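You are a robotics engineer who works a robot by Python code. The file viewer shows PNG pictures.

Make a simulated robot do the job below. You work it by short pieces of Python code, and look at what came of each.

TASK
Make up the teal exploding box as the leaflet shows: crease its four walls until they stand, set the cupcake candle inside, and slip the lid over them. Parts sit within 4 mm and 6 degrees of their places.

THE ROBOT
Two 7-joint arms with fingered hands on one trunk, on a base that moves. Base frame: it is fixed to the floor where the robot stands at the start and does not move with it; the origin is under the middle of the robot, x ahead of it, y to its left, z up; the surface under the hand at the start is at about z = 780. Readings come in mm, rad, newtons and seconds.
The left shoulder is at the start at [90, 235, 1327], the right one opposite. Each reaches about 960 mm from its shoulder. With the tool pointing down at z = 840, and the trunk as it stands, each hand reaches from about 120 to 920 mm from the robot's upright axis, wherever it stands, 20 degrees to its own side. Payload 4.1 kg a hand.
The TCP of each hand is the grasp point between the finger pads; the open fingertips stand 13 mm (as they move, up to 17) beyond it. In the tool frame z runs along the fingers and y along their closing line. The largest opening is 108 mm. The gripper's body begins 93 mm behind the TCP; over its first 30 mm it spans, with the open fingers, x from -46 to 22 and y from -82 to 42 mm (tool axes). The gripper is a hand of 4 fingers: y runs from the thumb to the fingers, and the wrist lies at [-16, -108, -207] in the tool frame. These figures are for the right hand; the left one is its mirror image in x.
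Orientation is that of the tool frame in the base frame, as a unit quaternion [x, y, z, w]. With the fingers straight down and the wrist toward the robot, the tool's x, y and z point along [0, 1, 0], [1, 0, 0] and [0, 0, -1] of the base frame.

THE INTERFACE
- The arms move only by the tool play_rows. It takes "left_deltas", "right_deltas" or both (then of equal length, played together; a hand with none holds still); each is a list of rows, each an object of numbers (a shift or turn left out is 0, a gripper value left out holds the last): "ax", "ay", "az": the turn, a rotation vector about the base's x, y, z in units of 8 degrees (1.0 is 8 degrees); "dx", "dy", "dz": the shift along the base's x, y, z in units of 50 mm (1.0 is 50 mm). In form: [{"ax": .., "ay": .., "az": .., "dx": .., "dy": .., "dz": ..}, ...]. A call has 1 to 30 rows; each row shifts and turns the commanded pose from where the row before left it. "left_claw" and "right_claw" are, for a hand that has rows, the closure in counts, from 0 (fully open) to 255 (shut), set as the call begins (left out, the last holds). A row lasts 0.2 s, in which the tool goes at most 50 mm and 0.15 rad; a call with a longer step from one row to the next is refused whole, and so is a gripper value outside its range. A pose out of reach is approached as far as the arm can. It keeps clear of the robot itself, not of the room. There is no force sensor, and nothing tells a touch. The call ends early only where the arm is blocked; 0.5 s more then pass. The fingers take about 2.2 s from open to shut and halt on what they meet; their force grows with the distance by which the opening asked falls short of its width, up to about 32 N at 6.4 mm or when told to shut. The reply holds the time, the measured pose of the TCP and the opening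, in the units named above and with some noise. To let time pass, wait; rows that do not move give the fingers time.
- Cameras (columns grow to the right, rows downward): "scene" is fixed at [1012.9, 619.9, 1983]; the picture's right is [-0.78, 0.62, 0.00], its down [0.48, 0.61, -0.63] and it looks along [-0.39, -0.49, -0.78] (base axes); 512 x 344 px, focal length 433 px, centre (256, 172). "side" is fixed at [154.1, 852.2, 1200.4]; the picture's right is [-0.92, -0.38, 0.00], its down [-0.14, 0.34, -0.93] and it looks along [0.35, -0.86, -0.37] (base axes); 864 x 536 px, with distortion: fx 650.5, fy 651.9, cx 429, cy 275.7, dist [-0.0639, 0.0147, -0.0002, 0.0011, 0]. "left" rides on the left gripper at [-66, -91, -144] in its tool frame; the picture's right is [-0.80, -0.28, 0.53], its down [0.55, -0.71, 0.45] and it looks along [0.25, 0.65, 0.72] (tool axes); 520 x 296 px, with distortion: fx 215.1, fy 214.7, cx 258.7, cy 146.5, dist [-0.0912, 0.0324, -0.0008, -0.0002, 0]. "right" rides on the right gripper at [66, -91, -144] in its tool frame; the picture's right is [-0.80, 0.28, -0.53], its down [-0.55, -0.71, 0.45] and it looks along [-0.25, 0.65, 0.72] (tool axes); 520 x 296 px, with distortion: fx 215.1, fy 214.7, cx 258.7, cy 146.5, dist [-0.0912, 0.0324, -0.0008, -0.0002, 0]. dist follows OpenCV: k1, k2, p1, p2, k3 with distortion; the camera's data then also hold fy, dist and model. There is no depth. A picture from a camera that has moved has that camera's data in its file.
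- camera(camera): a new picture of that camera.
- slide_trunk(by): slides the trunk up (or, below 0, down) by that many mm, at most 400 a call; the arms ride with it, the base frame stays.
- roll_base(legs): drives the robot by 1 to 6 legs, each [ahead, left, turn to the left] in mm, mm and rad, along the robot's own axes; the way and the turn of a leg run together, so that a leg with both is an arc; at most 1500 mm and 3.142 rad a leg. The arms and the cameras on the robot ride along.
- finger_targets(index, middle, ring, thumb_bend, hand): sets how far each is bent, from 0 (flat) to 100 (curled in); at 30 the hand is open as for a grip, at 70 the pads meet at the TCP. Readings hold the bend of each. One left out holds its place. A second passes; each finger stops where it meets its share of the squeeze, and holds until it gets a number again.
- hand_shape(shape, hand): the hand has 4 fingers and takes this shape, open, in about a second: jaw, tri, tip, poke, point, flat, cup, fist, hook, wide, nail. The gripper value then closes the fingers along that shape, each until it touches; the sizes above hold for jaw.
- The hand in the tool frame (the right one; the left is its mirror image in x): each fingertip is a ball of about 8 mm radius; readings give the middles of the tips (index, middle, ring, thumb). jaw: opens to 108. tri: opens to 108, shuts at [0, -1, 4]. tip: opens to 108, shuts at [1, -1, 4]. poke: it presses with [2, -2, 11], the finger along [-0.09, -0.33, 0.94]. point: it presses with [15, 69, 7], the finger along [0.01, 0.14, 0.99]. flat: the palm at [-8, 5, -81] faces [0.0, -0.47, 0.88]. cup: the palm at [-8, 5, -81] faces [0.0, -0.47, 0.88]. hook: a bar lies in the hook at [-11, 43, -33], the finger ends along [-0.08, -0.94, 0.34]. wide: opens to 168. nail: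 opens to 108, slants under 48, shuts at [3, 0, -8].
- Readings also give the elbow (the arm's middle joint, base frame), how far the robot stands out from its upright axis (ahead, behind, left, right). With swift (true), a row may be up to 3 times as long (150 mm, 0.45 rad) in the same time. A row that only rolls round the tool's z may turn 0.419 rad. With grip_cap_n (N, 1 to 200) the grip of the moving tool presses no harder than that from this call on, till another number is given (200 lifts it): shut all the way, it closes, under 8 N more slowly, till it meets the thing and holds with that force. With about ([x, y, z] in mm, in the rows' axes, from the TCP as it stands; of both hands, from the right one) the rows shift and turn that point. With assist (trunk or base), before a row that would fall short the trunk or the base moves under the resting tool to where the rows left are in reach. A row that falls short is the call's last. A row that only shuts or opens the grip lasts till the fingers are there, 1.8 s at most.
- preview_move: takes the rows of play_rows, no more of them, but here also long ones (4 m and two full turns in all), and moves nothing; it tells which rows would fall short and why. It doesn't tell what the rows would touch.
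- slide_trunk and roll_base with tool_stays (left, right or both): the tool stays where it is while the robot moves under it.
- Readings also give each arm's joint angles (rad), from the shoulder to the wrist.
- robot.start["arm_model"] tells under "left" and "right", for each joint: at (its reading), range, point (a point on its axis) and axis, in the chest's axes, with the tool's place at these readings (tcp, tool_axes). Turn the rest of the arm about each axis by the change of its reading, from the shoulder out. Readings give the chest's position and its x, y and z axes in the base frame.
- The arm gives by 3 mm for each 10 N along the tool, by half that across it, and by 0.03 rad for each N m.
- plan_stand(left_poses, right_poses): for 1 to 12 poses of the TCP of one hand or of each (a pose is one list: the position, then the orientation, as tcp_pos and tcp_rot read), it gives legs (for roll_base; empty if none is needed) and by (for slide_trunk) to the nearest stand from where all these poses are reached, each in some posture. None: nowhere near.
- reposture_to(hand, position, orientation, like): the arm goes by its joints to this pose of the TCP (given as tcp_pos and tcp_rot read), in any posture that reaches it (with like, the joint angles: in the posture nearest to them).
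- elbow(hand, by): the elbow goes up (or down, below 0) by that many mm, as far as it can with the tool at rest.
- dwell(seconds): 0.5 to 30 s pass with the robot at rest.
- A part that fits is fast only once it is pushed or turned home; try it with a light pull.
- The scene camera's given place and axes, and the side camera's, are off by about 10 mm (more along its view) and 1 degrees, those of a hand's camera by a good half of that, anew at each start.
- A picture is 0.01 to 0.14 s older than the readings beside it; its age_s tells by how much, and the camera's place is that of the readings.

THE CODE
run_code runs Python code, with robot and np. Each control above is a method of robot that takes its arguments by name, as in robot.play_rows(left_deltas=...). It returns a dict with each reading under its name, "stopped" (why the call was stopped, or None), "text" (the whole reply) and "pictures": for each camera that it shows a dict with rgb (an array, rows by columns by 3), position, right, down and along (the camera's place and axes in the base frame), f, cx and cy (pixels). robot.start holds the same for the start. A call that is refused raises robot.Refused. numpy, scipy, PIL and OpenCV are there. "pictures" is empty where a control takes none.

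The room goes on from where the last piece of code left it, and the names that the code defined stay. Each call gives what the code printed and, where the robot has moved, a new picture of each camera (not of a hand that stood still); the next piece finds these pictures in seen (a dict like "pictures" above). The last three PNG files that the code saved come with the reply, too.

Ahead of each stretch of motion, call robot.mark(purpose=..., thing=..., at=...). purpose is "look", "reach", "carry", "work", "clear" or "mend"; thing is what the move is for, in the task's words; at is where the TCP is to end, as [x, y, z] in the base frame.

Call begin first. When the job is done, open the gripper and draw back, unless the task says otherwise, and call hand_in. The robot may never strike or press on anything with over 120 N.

Request:
begin()

```text
The code runs in /workdir/runs/start0.
clock: 0.0
left_tcp_pos: [647.3, 108.7, 1098.4]
left_tcp_rot: [0.707, 0.707, -0.001, 0.0]
left_opening: 107.6
left_shape: jaw
left_bend: [30.0, 30.0, 30.0, 30.0]
left_fingertips: [[-9.2, 61.3, 4.0], [9.5, 62.3, 4.1], [27.5, 62.4, 0.0], [7.5, -61.7, 1.9]]
left_joint angles: [1.143, 0.838, -1.119, 2.086, 0.749, -1.541, 1.421]
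left_elbow: [408.2, 440.7, 1252.7]
right_tcp_pos: [418.1, -435.0, 1036.0]
right_tcp_rot: [0.707, 0.707, 0.0, -0.001]
right_opening: 107.5
right_shape: jaw
right_bend: [30.0, 30.0, 30.0, 30.0]
right_fingertips: [[8.5, 61.2, 4.4], [-10.5, 61.8, 4.5], [-28.2, 61.5, -0.4], [-7.5, -60.9, 2.6]]
right_joint angles: [0.07, 0.349, 0.466, 2.517, 0.576, -2.012, 0.045]
right_elbow: [126.3, -383.8, 965.6]
trunk travel left (down, up): [-821.0, 119.0]
robot x, y, heading: [0.9, -0.9, -0.004]
stands out: [730.0, 289.0, 506.0, 489.0]
chest position: [4.6, -1.1, 1315.0]
chest axes: [[1.0, 0.0, -0.0033], [0.0, 1.0, 0.0005], [0.0033, -0.0005, 1.0]]
at 0 s; pictures: scene, right, left, side
```

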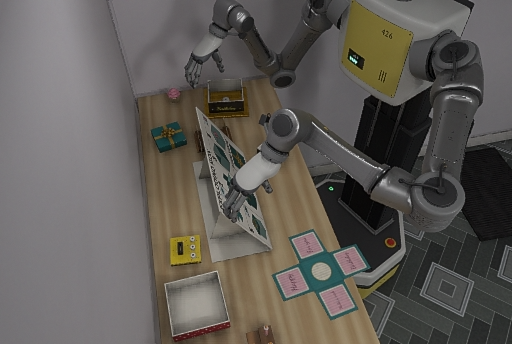

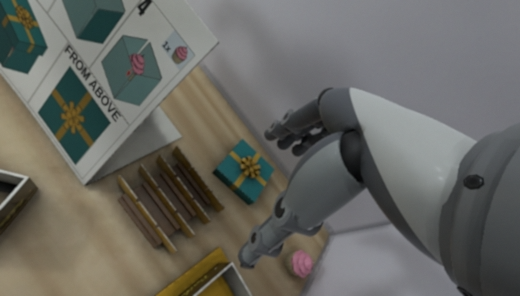

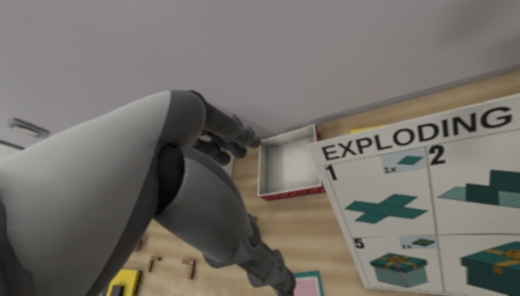

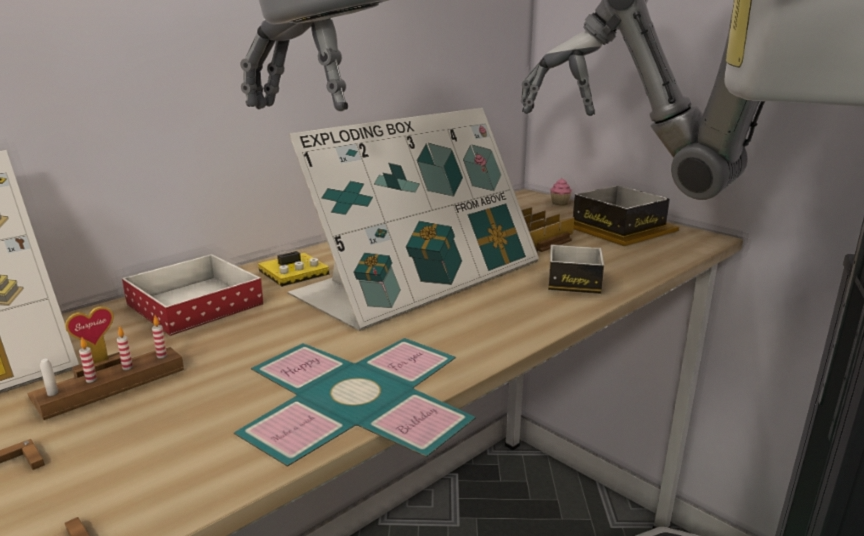

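```python
from PIL import Image
import cv2, json
print(robot.start.keys())
P=robot.start['pictures']
for k,v in P.items():
    print(k,{a:(b if a!='rgb' else b.shape) for a,b in v.items()})
def crop(p,box,s,name):
    im=Image.fromarray(p['rgb']).crop(box)
    im=im.resize((im.width*s,im.height*s),Image.BICUBIC); im.save(name)
crop(P['side'],(280,95,600,335),4,'a.png')
crop(P['side'],(220,320,490,480),5,'b.png')
crop(P['scene'],(120,60,400,344),4,'c.png')
print(robot.start['arm_model'])
```

```text
dict_keys(['stopped', 'text', 'clock', 'left_tcp_pos', 'left_tcp_rot', 'left_opening', 'left_shape', 'left_bend', 'left_fingertips', 'left_joint angles', 'left_elbow', 'right_tcp_pos', 'right_tcp_rot', 'right_opening', 'right_shape', 'right_bend', 'right_fingertips', 'right_joint angles', 'right_elbow', 'trunk travel left (down, up)', 'robot x, y, heading', 'stands out', 'chest position', 'chest axes', 'pictures', 'arm_model'])
scene {'position': array([1012.9,  619.9, 1983. ]), 'right': array([-0.7849,  0.6196,  0.    ]), 'down': array([ 0.4811,  0.6094, -0.6302]), 'along': array([-0.3905, -0.4947, -0.7764]), 'f': 433.1, 'cx': 256.0, 'cy': 172.0, 'age_s': 0.042, 'rgb': (344, 512, 3)}
right {'position': array([ 324.8, -369.2, 1179.9]), 'right': array([ 0.285 , -0.7989,  0.5296]), 'down': array([-0.7071, -0.5484, -0.4466]), 'along': array([ 0.6472, -0.2472, -0.7211]), 'f': 215.1, 'cx': 258.7, 'cy': 146.5, 'fy': 214.7, 'dist': array([-0.0912,  0.0324, -0.0008, -0.0002,  0.    ]), 'model': 'radial', 'age_s': 0.035, 'rgb': (296, 520, 3)}
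left {'position': array([ 556.4,   43.8, 1244.8]), 'right': array([-0.2824, -0.7976, -0.5331]), 'down': array([-0.7059,  0.5491, -0.4476]), 'along': array([ 0.6497,  0.2499, -0.718 ]), 'f': 215.1, 'cx': 258.7, 'cy': 146.5, 'fy': 214.7, 'dist': array([-0.0912,  0.0324, -0.0008, -0.0002,  0.    ]), 'model': 'radial', 'age_s': 0.018, 'rgb': (296, 520, 3)}
side {'position': array([ 154.1,  852.2, 1200.4]), 'right': array([-0.9244, -0.3815,  0.    ]), 'down': array([-0.1403,  0.34  , -0.9299]), 'along': array([ 0.3547, -0.8596, -0.3678]), 'f': 650.5, 'cx': 429.0, 'cy': 275.7, 'fy': 651.9, 'dist': array([-0.0639,  0.0147, -0.0002,  0.0011,  0.    ]), 'model': 'radial', 'age_s': 0.05, 'rgb': (536, 864, 3)}
{'left': {'at': [1.14249, 0.83741, -1.11858, 2.08532, 0.74787, -1.5406, 1.4207], 'range': [[-1.15192, 2.96706], [-0.40143, 2.56563], [-2.56563, 2.56563], [0.03491, 2.51327], [-2.86234, 2.86234], [-2.00713, 2.00713], [-3.00197, 3.00197]], 'point': [[65.6, 166.3, 0.4], [85.4, 236.2, 12.6], [175.2, 304.4, -8.9], [403.7, 438.6, -60.0], [449.1, 338.1, -58.5], [531.3, 126.0, -4.4], [564.6, 126.0, -48.1]], 'axis': [[0.001, -0.9555, -0.295], [0.4124, -0.2684, 0.8706], [-0.7821, -0.5944, 0.1873], [-0.1668, -0.0899, -0.9819], [-0.1378, 0.9882, -0.067], [-0.7863, -0.1503, -0.5993], [-0.6061, 0.0, 0.7954]], 'slides': [False, False, False, False, False, False, False], 'tcp': [640.6, 109.8, -210.8], 'tool_axes': [[-0.0006, 1.0, -0.0005], [1.0, 0.0006, 0.0054], [0.0054, -0.0005, -1.0]]}, 'right': {'at': [0.07051, 0.34837, 0.46583, 2.51746, 0.57544, -2.01271, 0.04555], 'range': [[-1.15192, 2.96706], [-0.40143, 2.56563], [-2.56563, 2.56563], [0.03491, 2.51327], [-2.86234, 2.86234], [-2.00713, 2.00713], [-3.00197, 3.00197]], 'point': [[65.6, -165.0, 0.6], [67.2, -238.6, 0.7], [75.6, -277.7, -106.9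], [123.4, -381.9, -351.3], [196.0, -394.2, -269.3], [301.6, -450.1, -68.4], [334.9, -450.0, -112.2]], 'axis': [[-0.001, -0.9552, 0.296], [-0.9973, -0.0209, -0.0707], [0.0736, -0.3411, -0.9371], [-0.452, -0.849, 0.2736], [0.4598, 0.041, 0.8871], [0.0367, -0.999, 0.0272], [0.6054, 0.0006, -0.7959]], 'slides': [False, False, False, False, False, False, False], 'tcp': [410.8, -433.7, -274.9], 'tool_axes': [[-0.0005, 1.0, 0.0004], [1.0, 0.0005, 0.0045], [0.0045, 0.0004, -1.0]]}}
at 0 s; pictures: a.png, b.png, c.png
```

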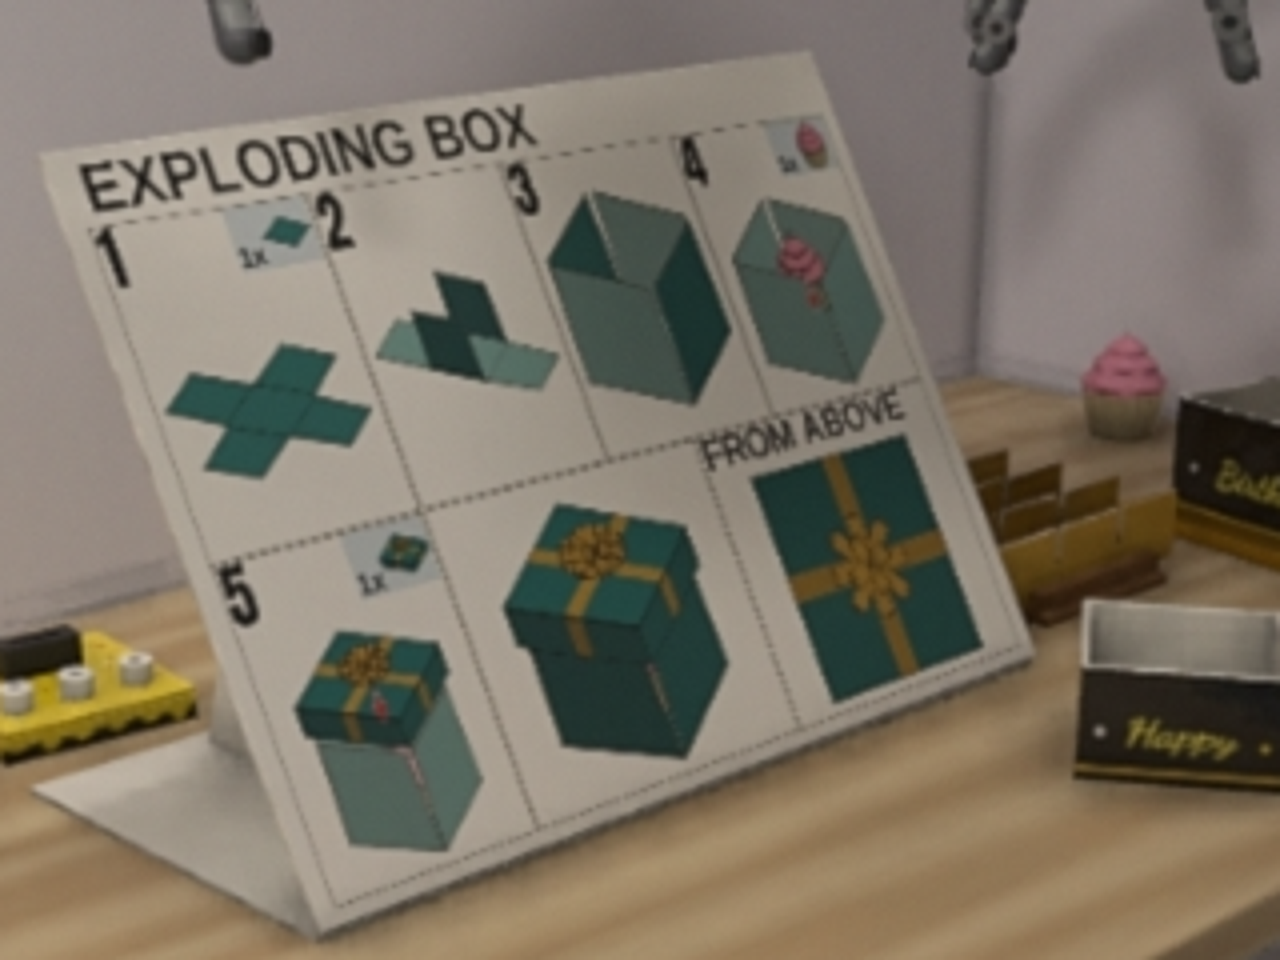

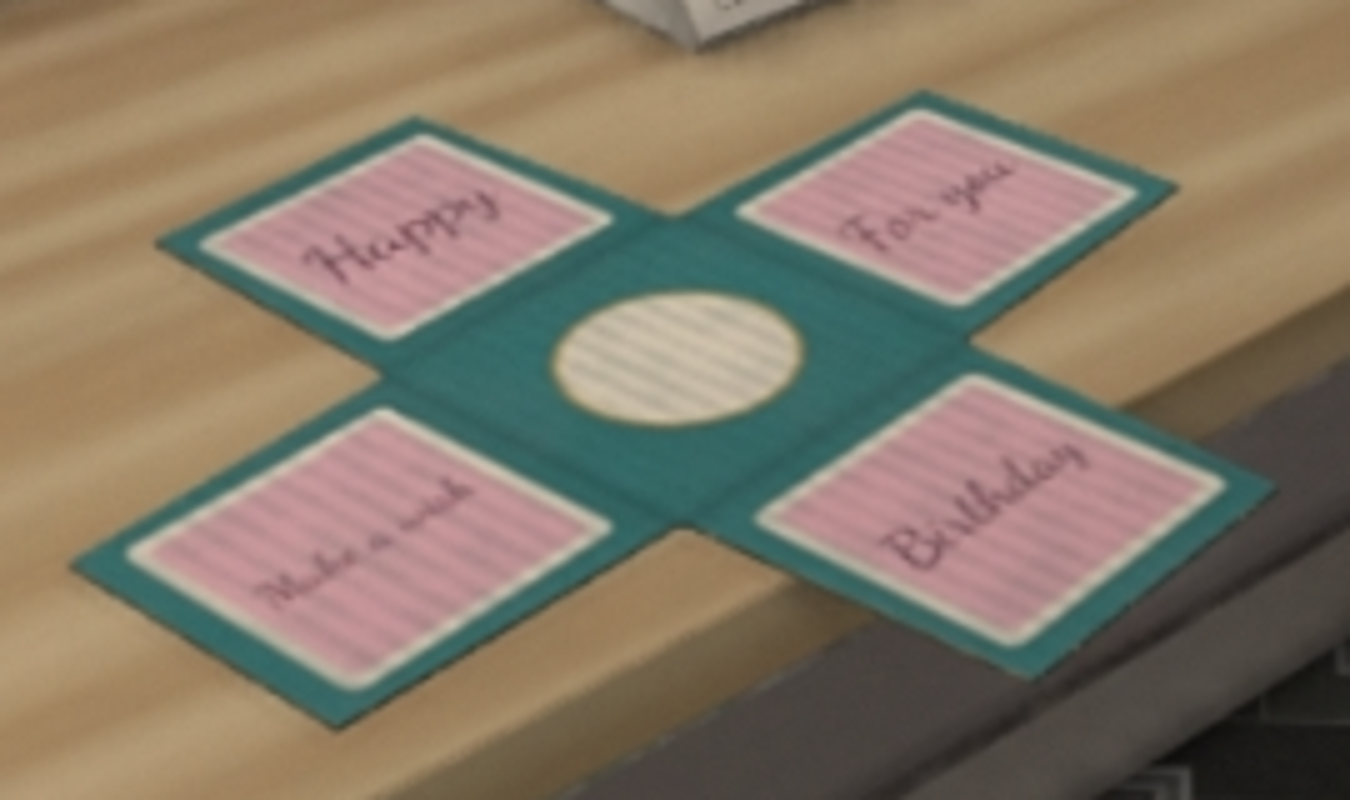

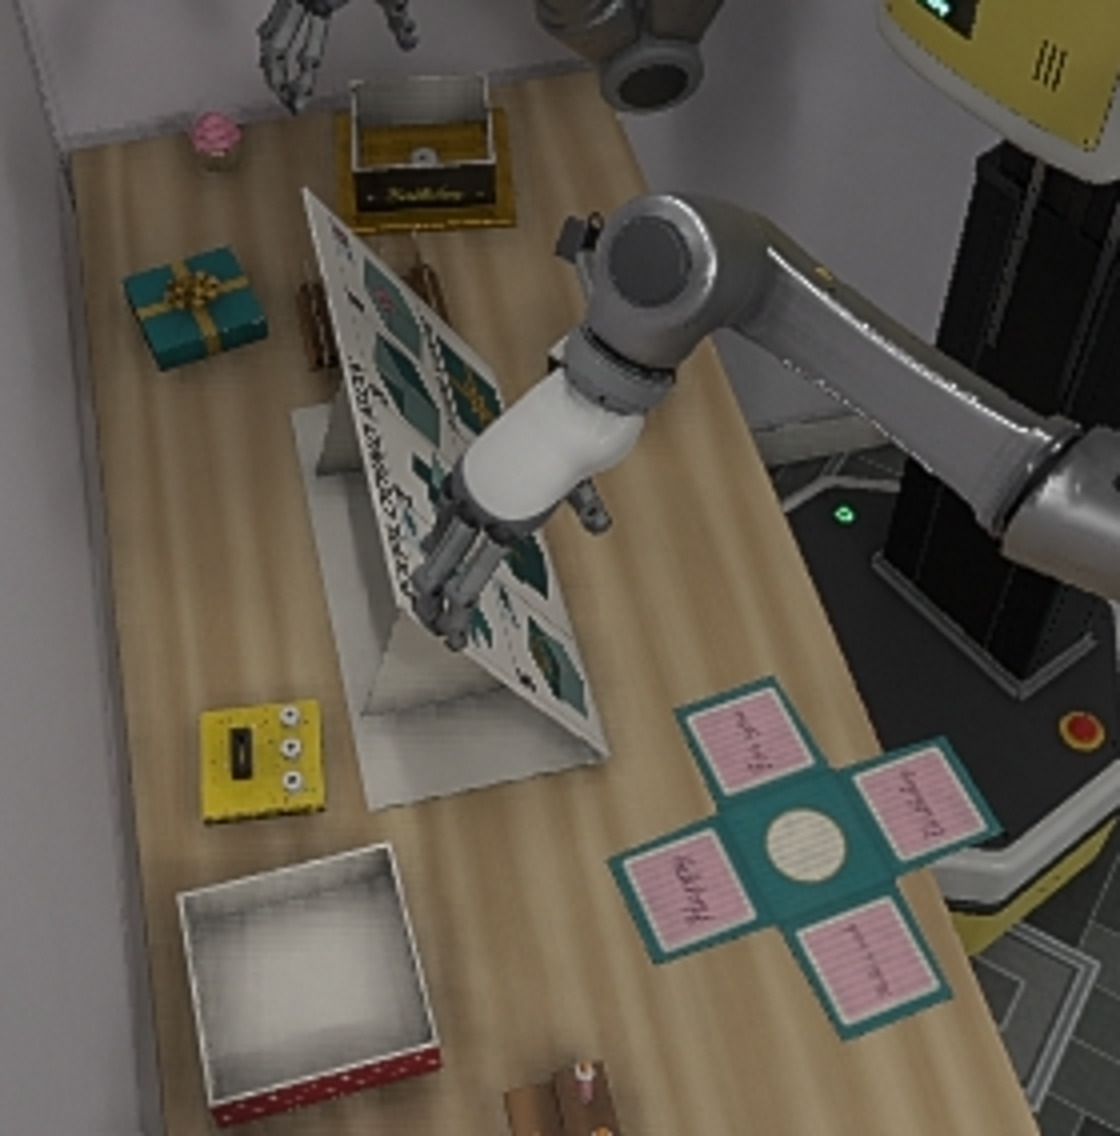

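```python
from scipy.spatial.transform import Rotation as Rot
np.set_printoptions(precision=1,suppress=True,linewidth=150)
def Kd(p):
    K=np.array([[p['f'],0,p['cx']],[0,p.get('fy',p['f']),p['cy']],[0,0,1.]])
    return K,np.array(p.get('dist',np.zeros(5)),float)
def Rc(p): return np.array([p['right'],p['down'],p['along']],float)
def ray(p,uv):
    K,d=Kd(p)
    n=cv2.undistortPointsIter(np.array([[uv]],float),K,d,None,None,(3,50,1e-9))[0,0]
    v=Rc(p).T@np.array([n[0],n[1],1]); return np.array(p['position'],float),v/np.linalg.norm(v)
def onz(p,uv,z):
    o,v=ray(p,uv); return o+v*(z-o[2])/v[2]
def proj(p,X):
    K,d=Kd(p); X=np.atleast_2d(np.array(X,float))
    Y=(X-p['position'])@Rc(p).T
    return cv2.projectPoints(Y,np.zeros(3),np.zeros(3),K,d)[0][:,0]
def tri(*obs):
    A=np.zeros((3,3));b=np.zeros(3);rs=[]
    for p,uv in obs:
        o,v=ray(p,uv);M=np.eye(3)-np.outer(v,v);A+=M;b+=M@o;rs.append((o,M))
    X=np.linalg.solve(A,b);return X,[round(float(np.linalg.norm(M@(X-o))),1) for o,M in rs]
sd=lambda x,y:(220+x/5-.5,320+y/5-.5)
sc=lambda x,y:(120+x/4-.5,60+y/4-.5)
cor_side=[(154,243),(414,115),(677,217),(922,89),(1181,186),(970,342),(1278,486),(1033,680),(684,525),(338,730),(70,566),(381,376)]
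cor_sc=[(657,965),(608,860),(718,812),(676,710),(773,676),(831,768),(945,737),(1004,832),(897,879),(953,995),(845,1040),(780,921)]
for a,b in zip(cor_side,cor_sc):
    print(onz(P['side'],sd(*a),780),onz(P['scene'],sc(*b),780),tri((P['side'],sd(*a)),(P['scene'],sc(*b))))
print('table front edge',[onz(P['scene'],sc(*q),780) for q in [(600,72),(760,460),(880,750),(1030,1130)]])
print('side', [onz(P['side'],q,780) for q in [(742,237),(450,399),(295,480),(200,530)]])
print('back edge',[onz(P['scene'],sc(*q),780) for q in [(72,152),(110,600),(165,1130)]])
print('leaflet',[onz(P['scene'],sc(*q),780) for q in [(606,760),(370,808),(292,410)]], onz(P['side'],(359,329),780),onz(P['side'],(538,260),780))
print('leaflet top',tri((P['side'],(290,133)),(P['scene'],sc(398,603))),tri((P['side'],(482,108)),(P['scene'],sc(304,188))))
print('cupcake',tri((P['side'],(561,180)),(P['scene'],sc(216,125)),(P['right'],(301,263))))
print('lid',tri((P['scene'],sc(194,290)),(P['right'],(246,166))))
crop(P['right'],(190,120,340,296),6,'a.png')
crop(P['scene'],(140,70,260,170),10,'b.png')
crop(P['side'],(500,160,700,300),6,'c.png')
```

```text
[650.  259.6 780. ] [641.2 278.1 780. ] (array([640.8, 276.7, 788.2]), [4.3, 4.3])
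[626.7 171.8 780. ] [616.8 193.2 780. ] (array([616.7, 192.9, 789.3]), [4.3, 4.3])
[531.  194.5 780. ] [525.5 214.7 780. ] (array([524.8, 213.5, 787.9]), [4.9, 4.9])
[502.  102.5 780. ] [491.9 127.2 780. ] (array([493.4, 128.7, 791.3]), [4.0, 4.0])
[414.3 127.9 780. ] [409.6 151.9 780. ] (array([409.9, 151.9, 789.7]), [5.0, 5.0])
[434.8 221.9 780. ] [431.3 241.1 780. ] (array([431. , 239.9, 787.8]), [4.7, 4.7])
[345.  252.2 780. ] [341.5 277.  780. ] (array([342.3, 276. , 791.2]), [5.9, 5.9])
[369.2 339.  780. ] [366.4 361.6 780. ] (array([366.4, 359.1, 790.1]), [6.4, 6.4])
[462.6 317.6 780. ] [457.6 338.3 780. ] (array([457.4, 336.1, 789.1]), [5.6, 5.6])
[493.2 409.1 780. ] [490.1 425.6 780. ] (array([489.2, 422.3, 786.7]), [5.4, 5.4])
[579.7 384.4 780. ] [573.3 401.1 780. ] (array([572.9, 398.4, 787.6]), [4.8, 4.8])
[559.7 291.2 780. ] [548.7 308.5 780. ] (array([550.4, 308.6, 790.2]), [3.1, 3.1])
table front edge [array([  33.9, -525.6,  780. ]), array([265.4, -19.6, 780. ]), array([390. , 253.5, 780. ]), array([518.3, 523.1, 780. ])]
side [array([  36.2, -584.7,  780. ]), array([384.5, 228.3, 780. ]), array([473.3, 425.1, 780. ]), array([513.7, 517.1, 780. ])]
back edge [array([ 547.4, -765.1,  780. ]), array([ 793.9, -245.6,  780. ]), array([978.8, 159.5, 780. ])]
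leaflet [array([564.3, 127.2, 780. ]), array([732.5,  47.1, 780. ]), array([ 560.5, -326.9,  780. ])] [573.5 103.5 780. ] [ 401.2 -282.   780. ]
leaflet top (array([ 696.1,   64. , 1048.7]), [1.6, 1.6]) (array([ 527.3, -304.1, 1049.2]), [0.7, 0.7])
cupcake (array([ 440. , -638.3,  850.4]), [3.5, 4.9, 3.8])
lid (array([ 571.3, -475. ,  828.5]), [5.5, 5.5])
at 0 s; pictures: a.png, b.png, c.png
```

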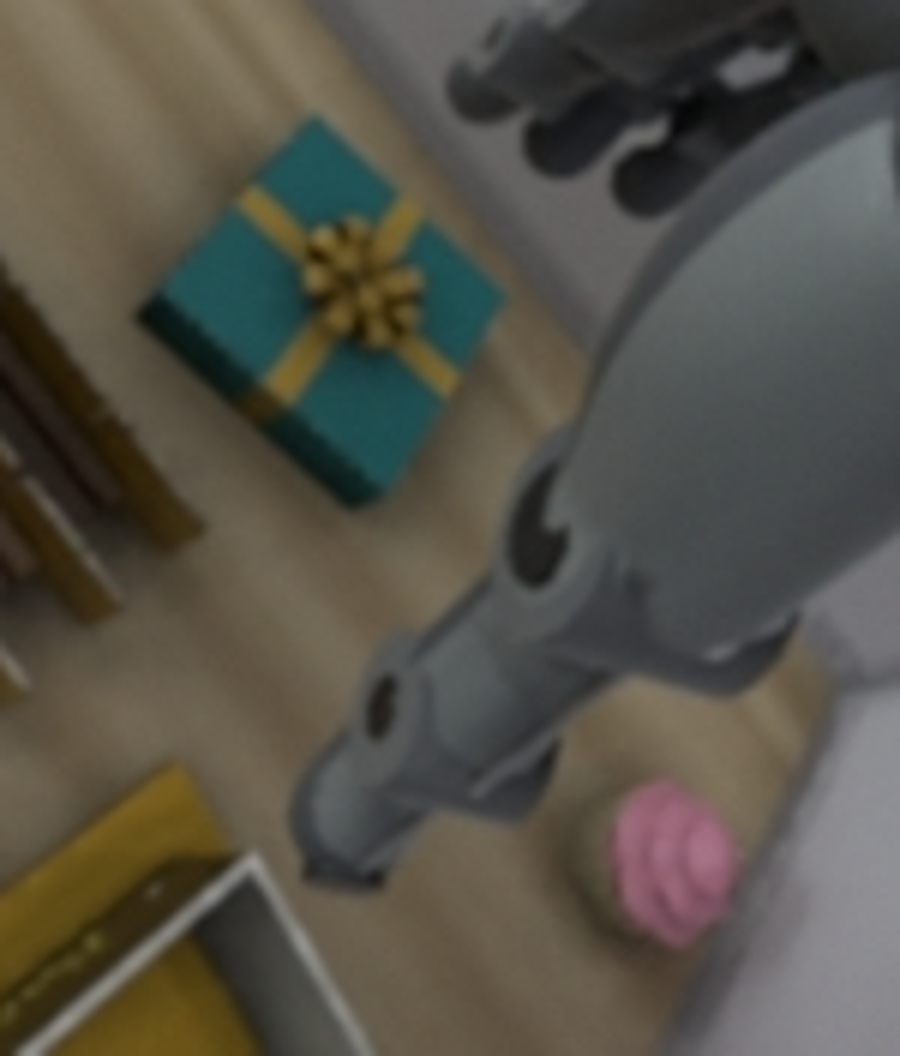

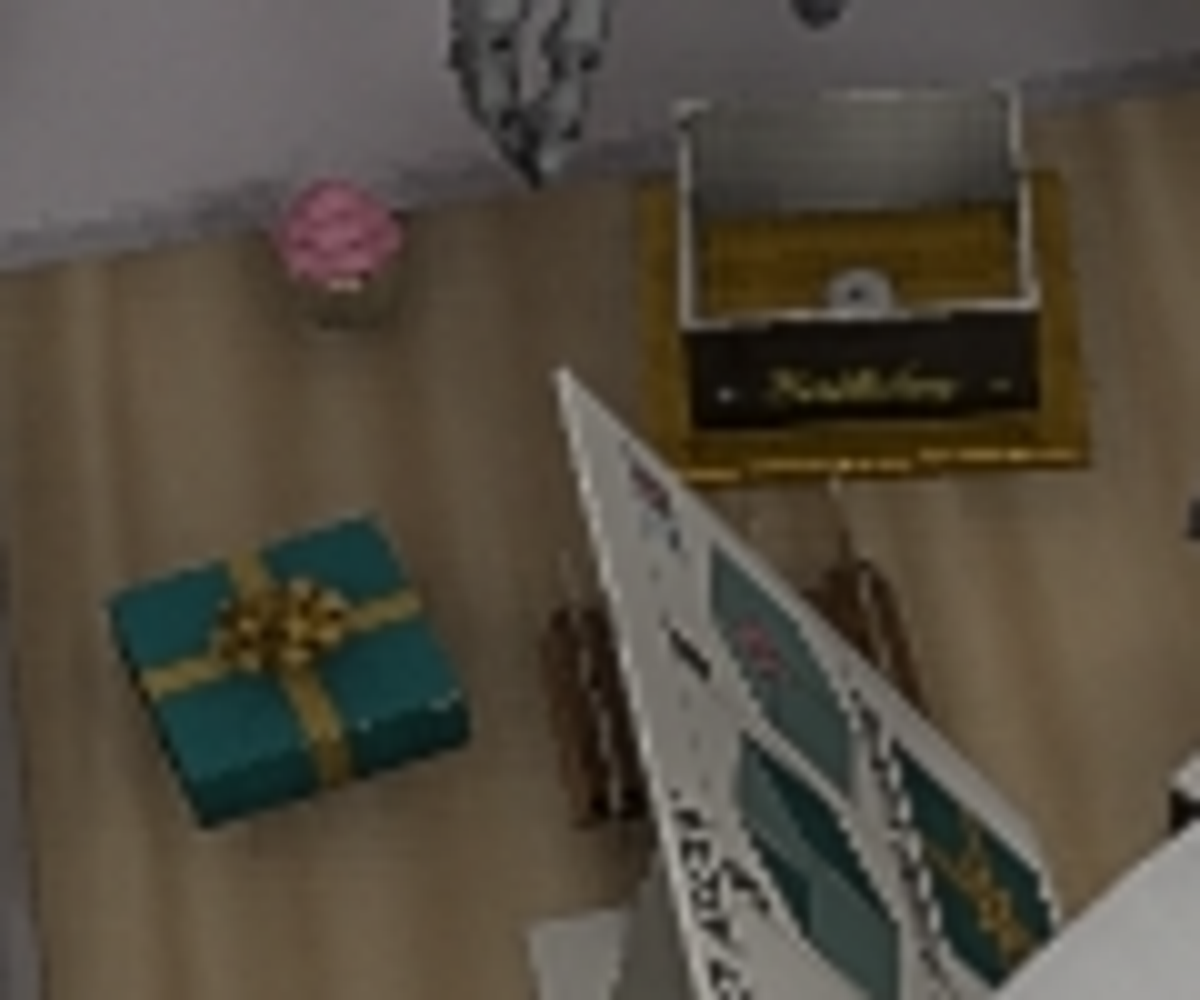

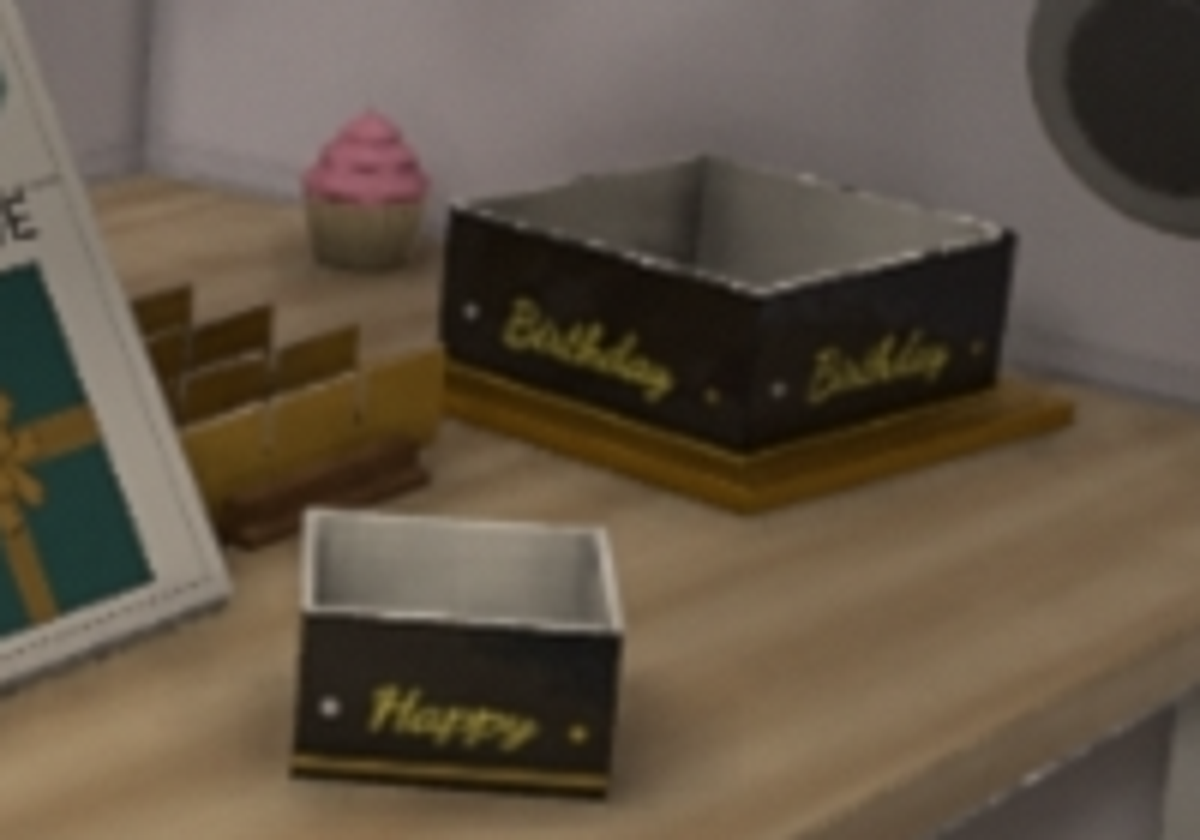

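```python
def snap(name,n=4):
    ps=[]
    for i in range(n):
        r=robot.camera(camera=name); ps.append(r['pictures'][name])
    p=dict(ps[-1]); p['rgb']=np.mean([q['rgb'].astype(float) for q in ps],0).round().astype(np.uint8)
    for k in ('position','right','down','along'): p[k]=np.mean([q[k] for q in ps],0)
    p['r']=r
    return p
S0={k:snap(k,5) for k in ('side','scene','left','right')}
print(S0['left']['r']['text'])
def crop(p,box,s,name,pts=None,gain=1.0,lines=None):
    from PIL import ImageDraw
    a=np.clip(p['rgb'].astype(float)*gain,0,255).astype(np.uint8)
    im=Image.fromarray(a).crop(box)
    im=im.resize((im.width*s,im.height*s),Image.BICUBIC)
    d=ImageDraw.Draw(im)
    f=lambda q:((q[0]+.5-box[0])*s,(q[1]+.5-box[1])*s)
    if pts is not None:
        for q in pts:
            x,y=f(q); d.ellipse([x-3,y-3,x+3,y+3],outline=(255,0,0))
    if lines is not None:
        for L in lines: d.line([f(q) for q in L],fill=(255,255,0),width=1)
    if name: im.save(name)
    return im
def tips(r,h):
    R=Rot.from_quat(r[h+'_tcp_rot']).as_matrix()
    return np.array(r[h+'_tcp_pos'])+np.array(r[h+'_fingertips'])@R.T
T=np.vstack([tips(robot.start,'left'),tips(robot.start,'right')])
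crop(S0['side'],(220,0,640,140),4,'a.png',proj(S0['side'],T),1.4)
crop(S0['scene'],(170,30,310,240),6,'b.png',proj(S0['scene'],T),1.4)
crop(S0['left'],(0,0,520,296),3,'c.png',proj(S0['left'],T[:4]),1.4)
```

```text
taken
at 0 s; pictures: a.png, b.png, c.png
```

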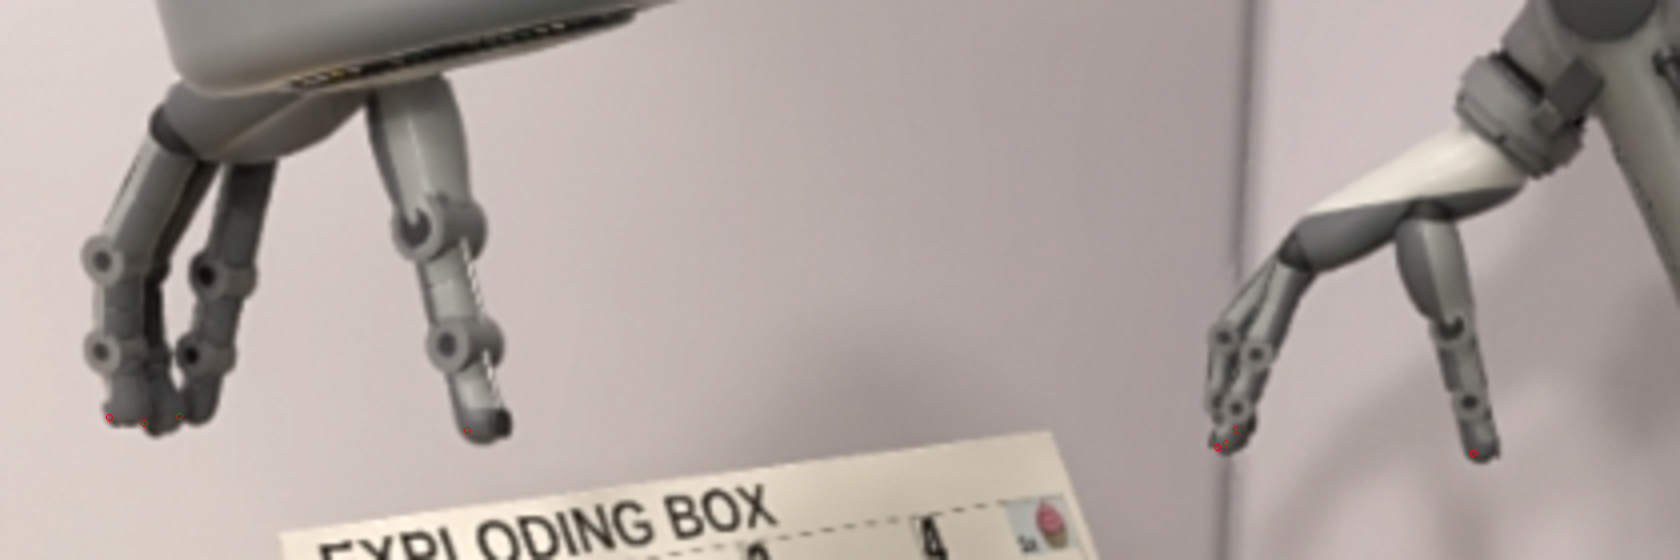

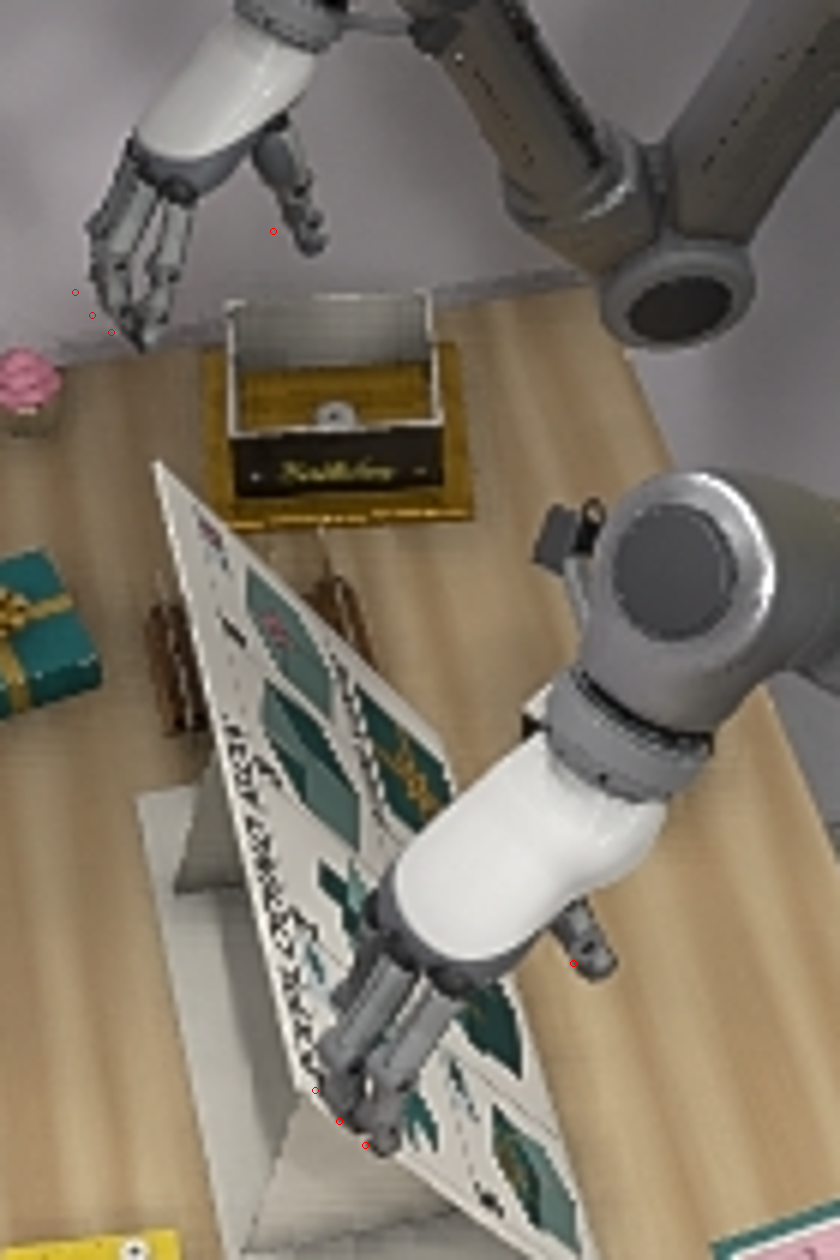

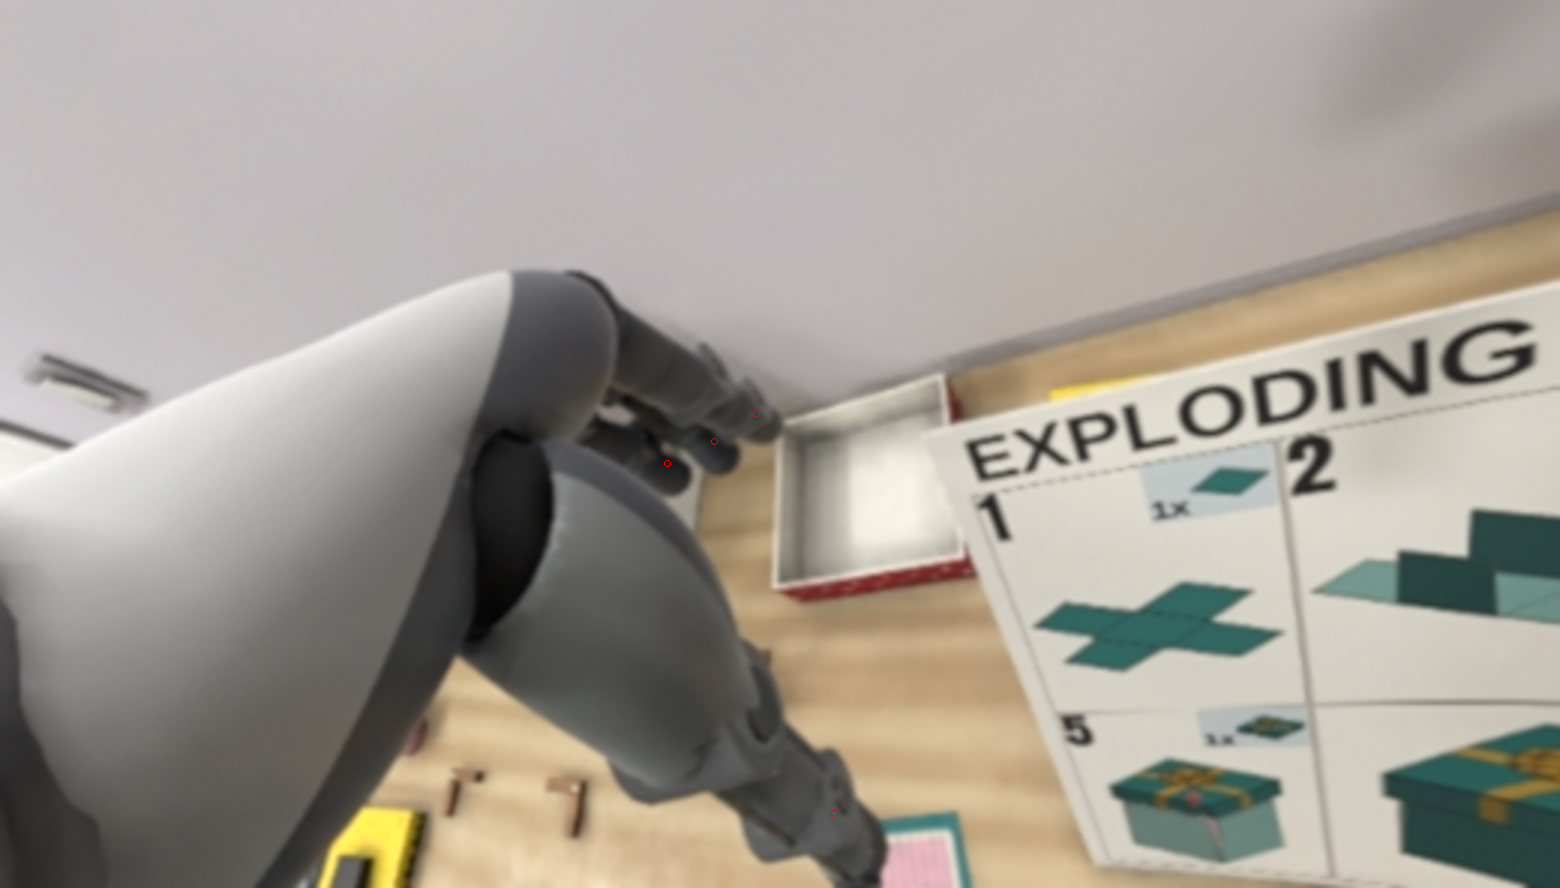

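```python
crop(S0['scene'],(150,200,310,344),8,'a.png',None,1.3)
crop(S0['side'],(0,220,380,440),4,'b.png',None,1.3)
crop(S0['right'],(0,0,340,296),4,'c.png',proj(S0['right'],T[4:]),1.5)
```

```text
at 0 s; pictures: a.png, b.png, c.png
```

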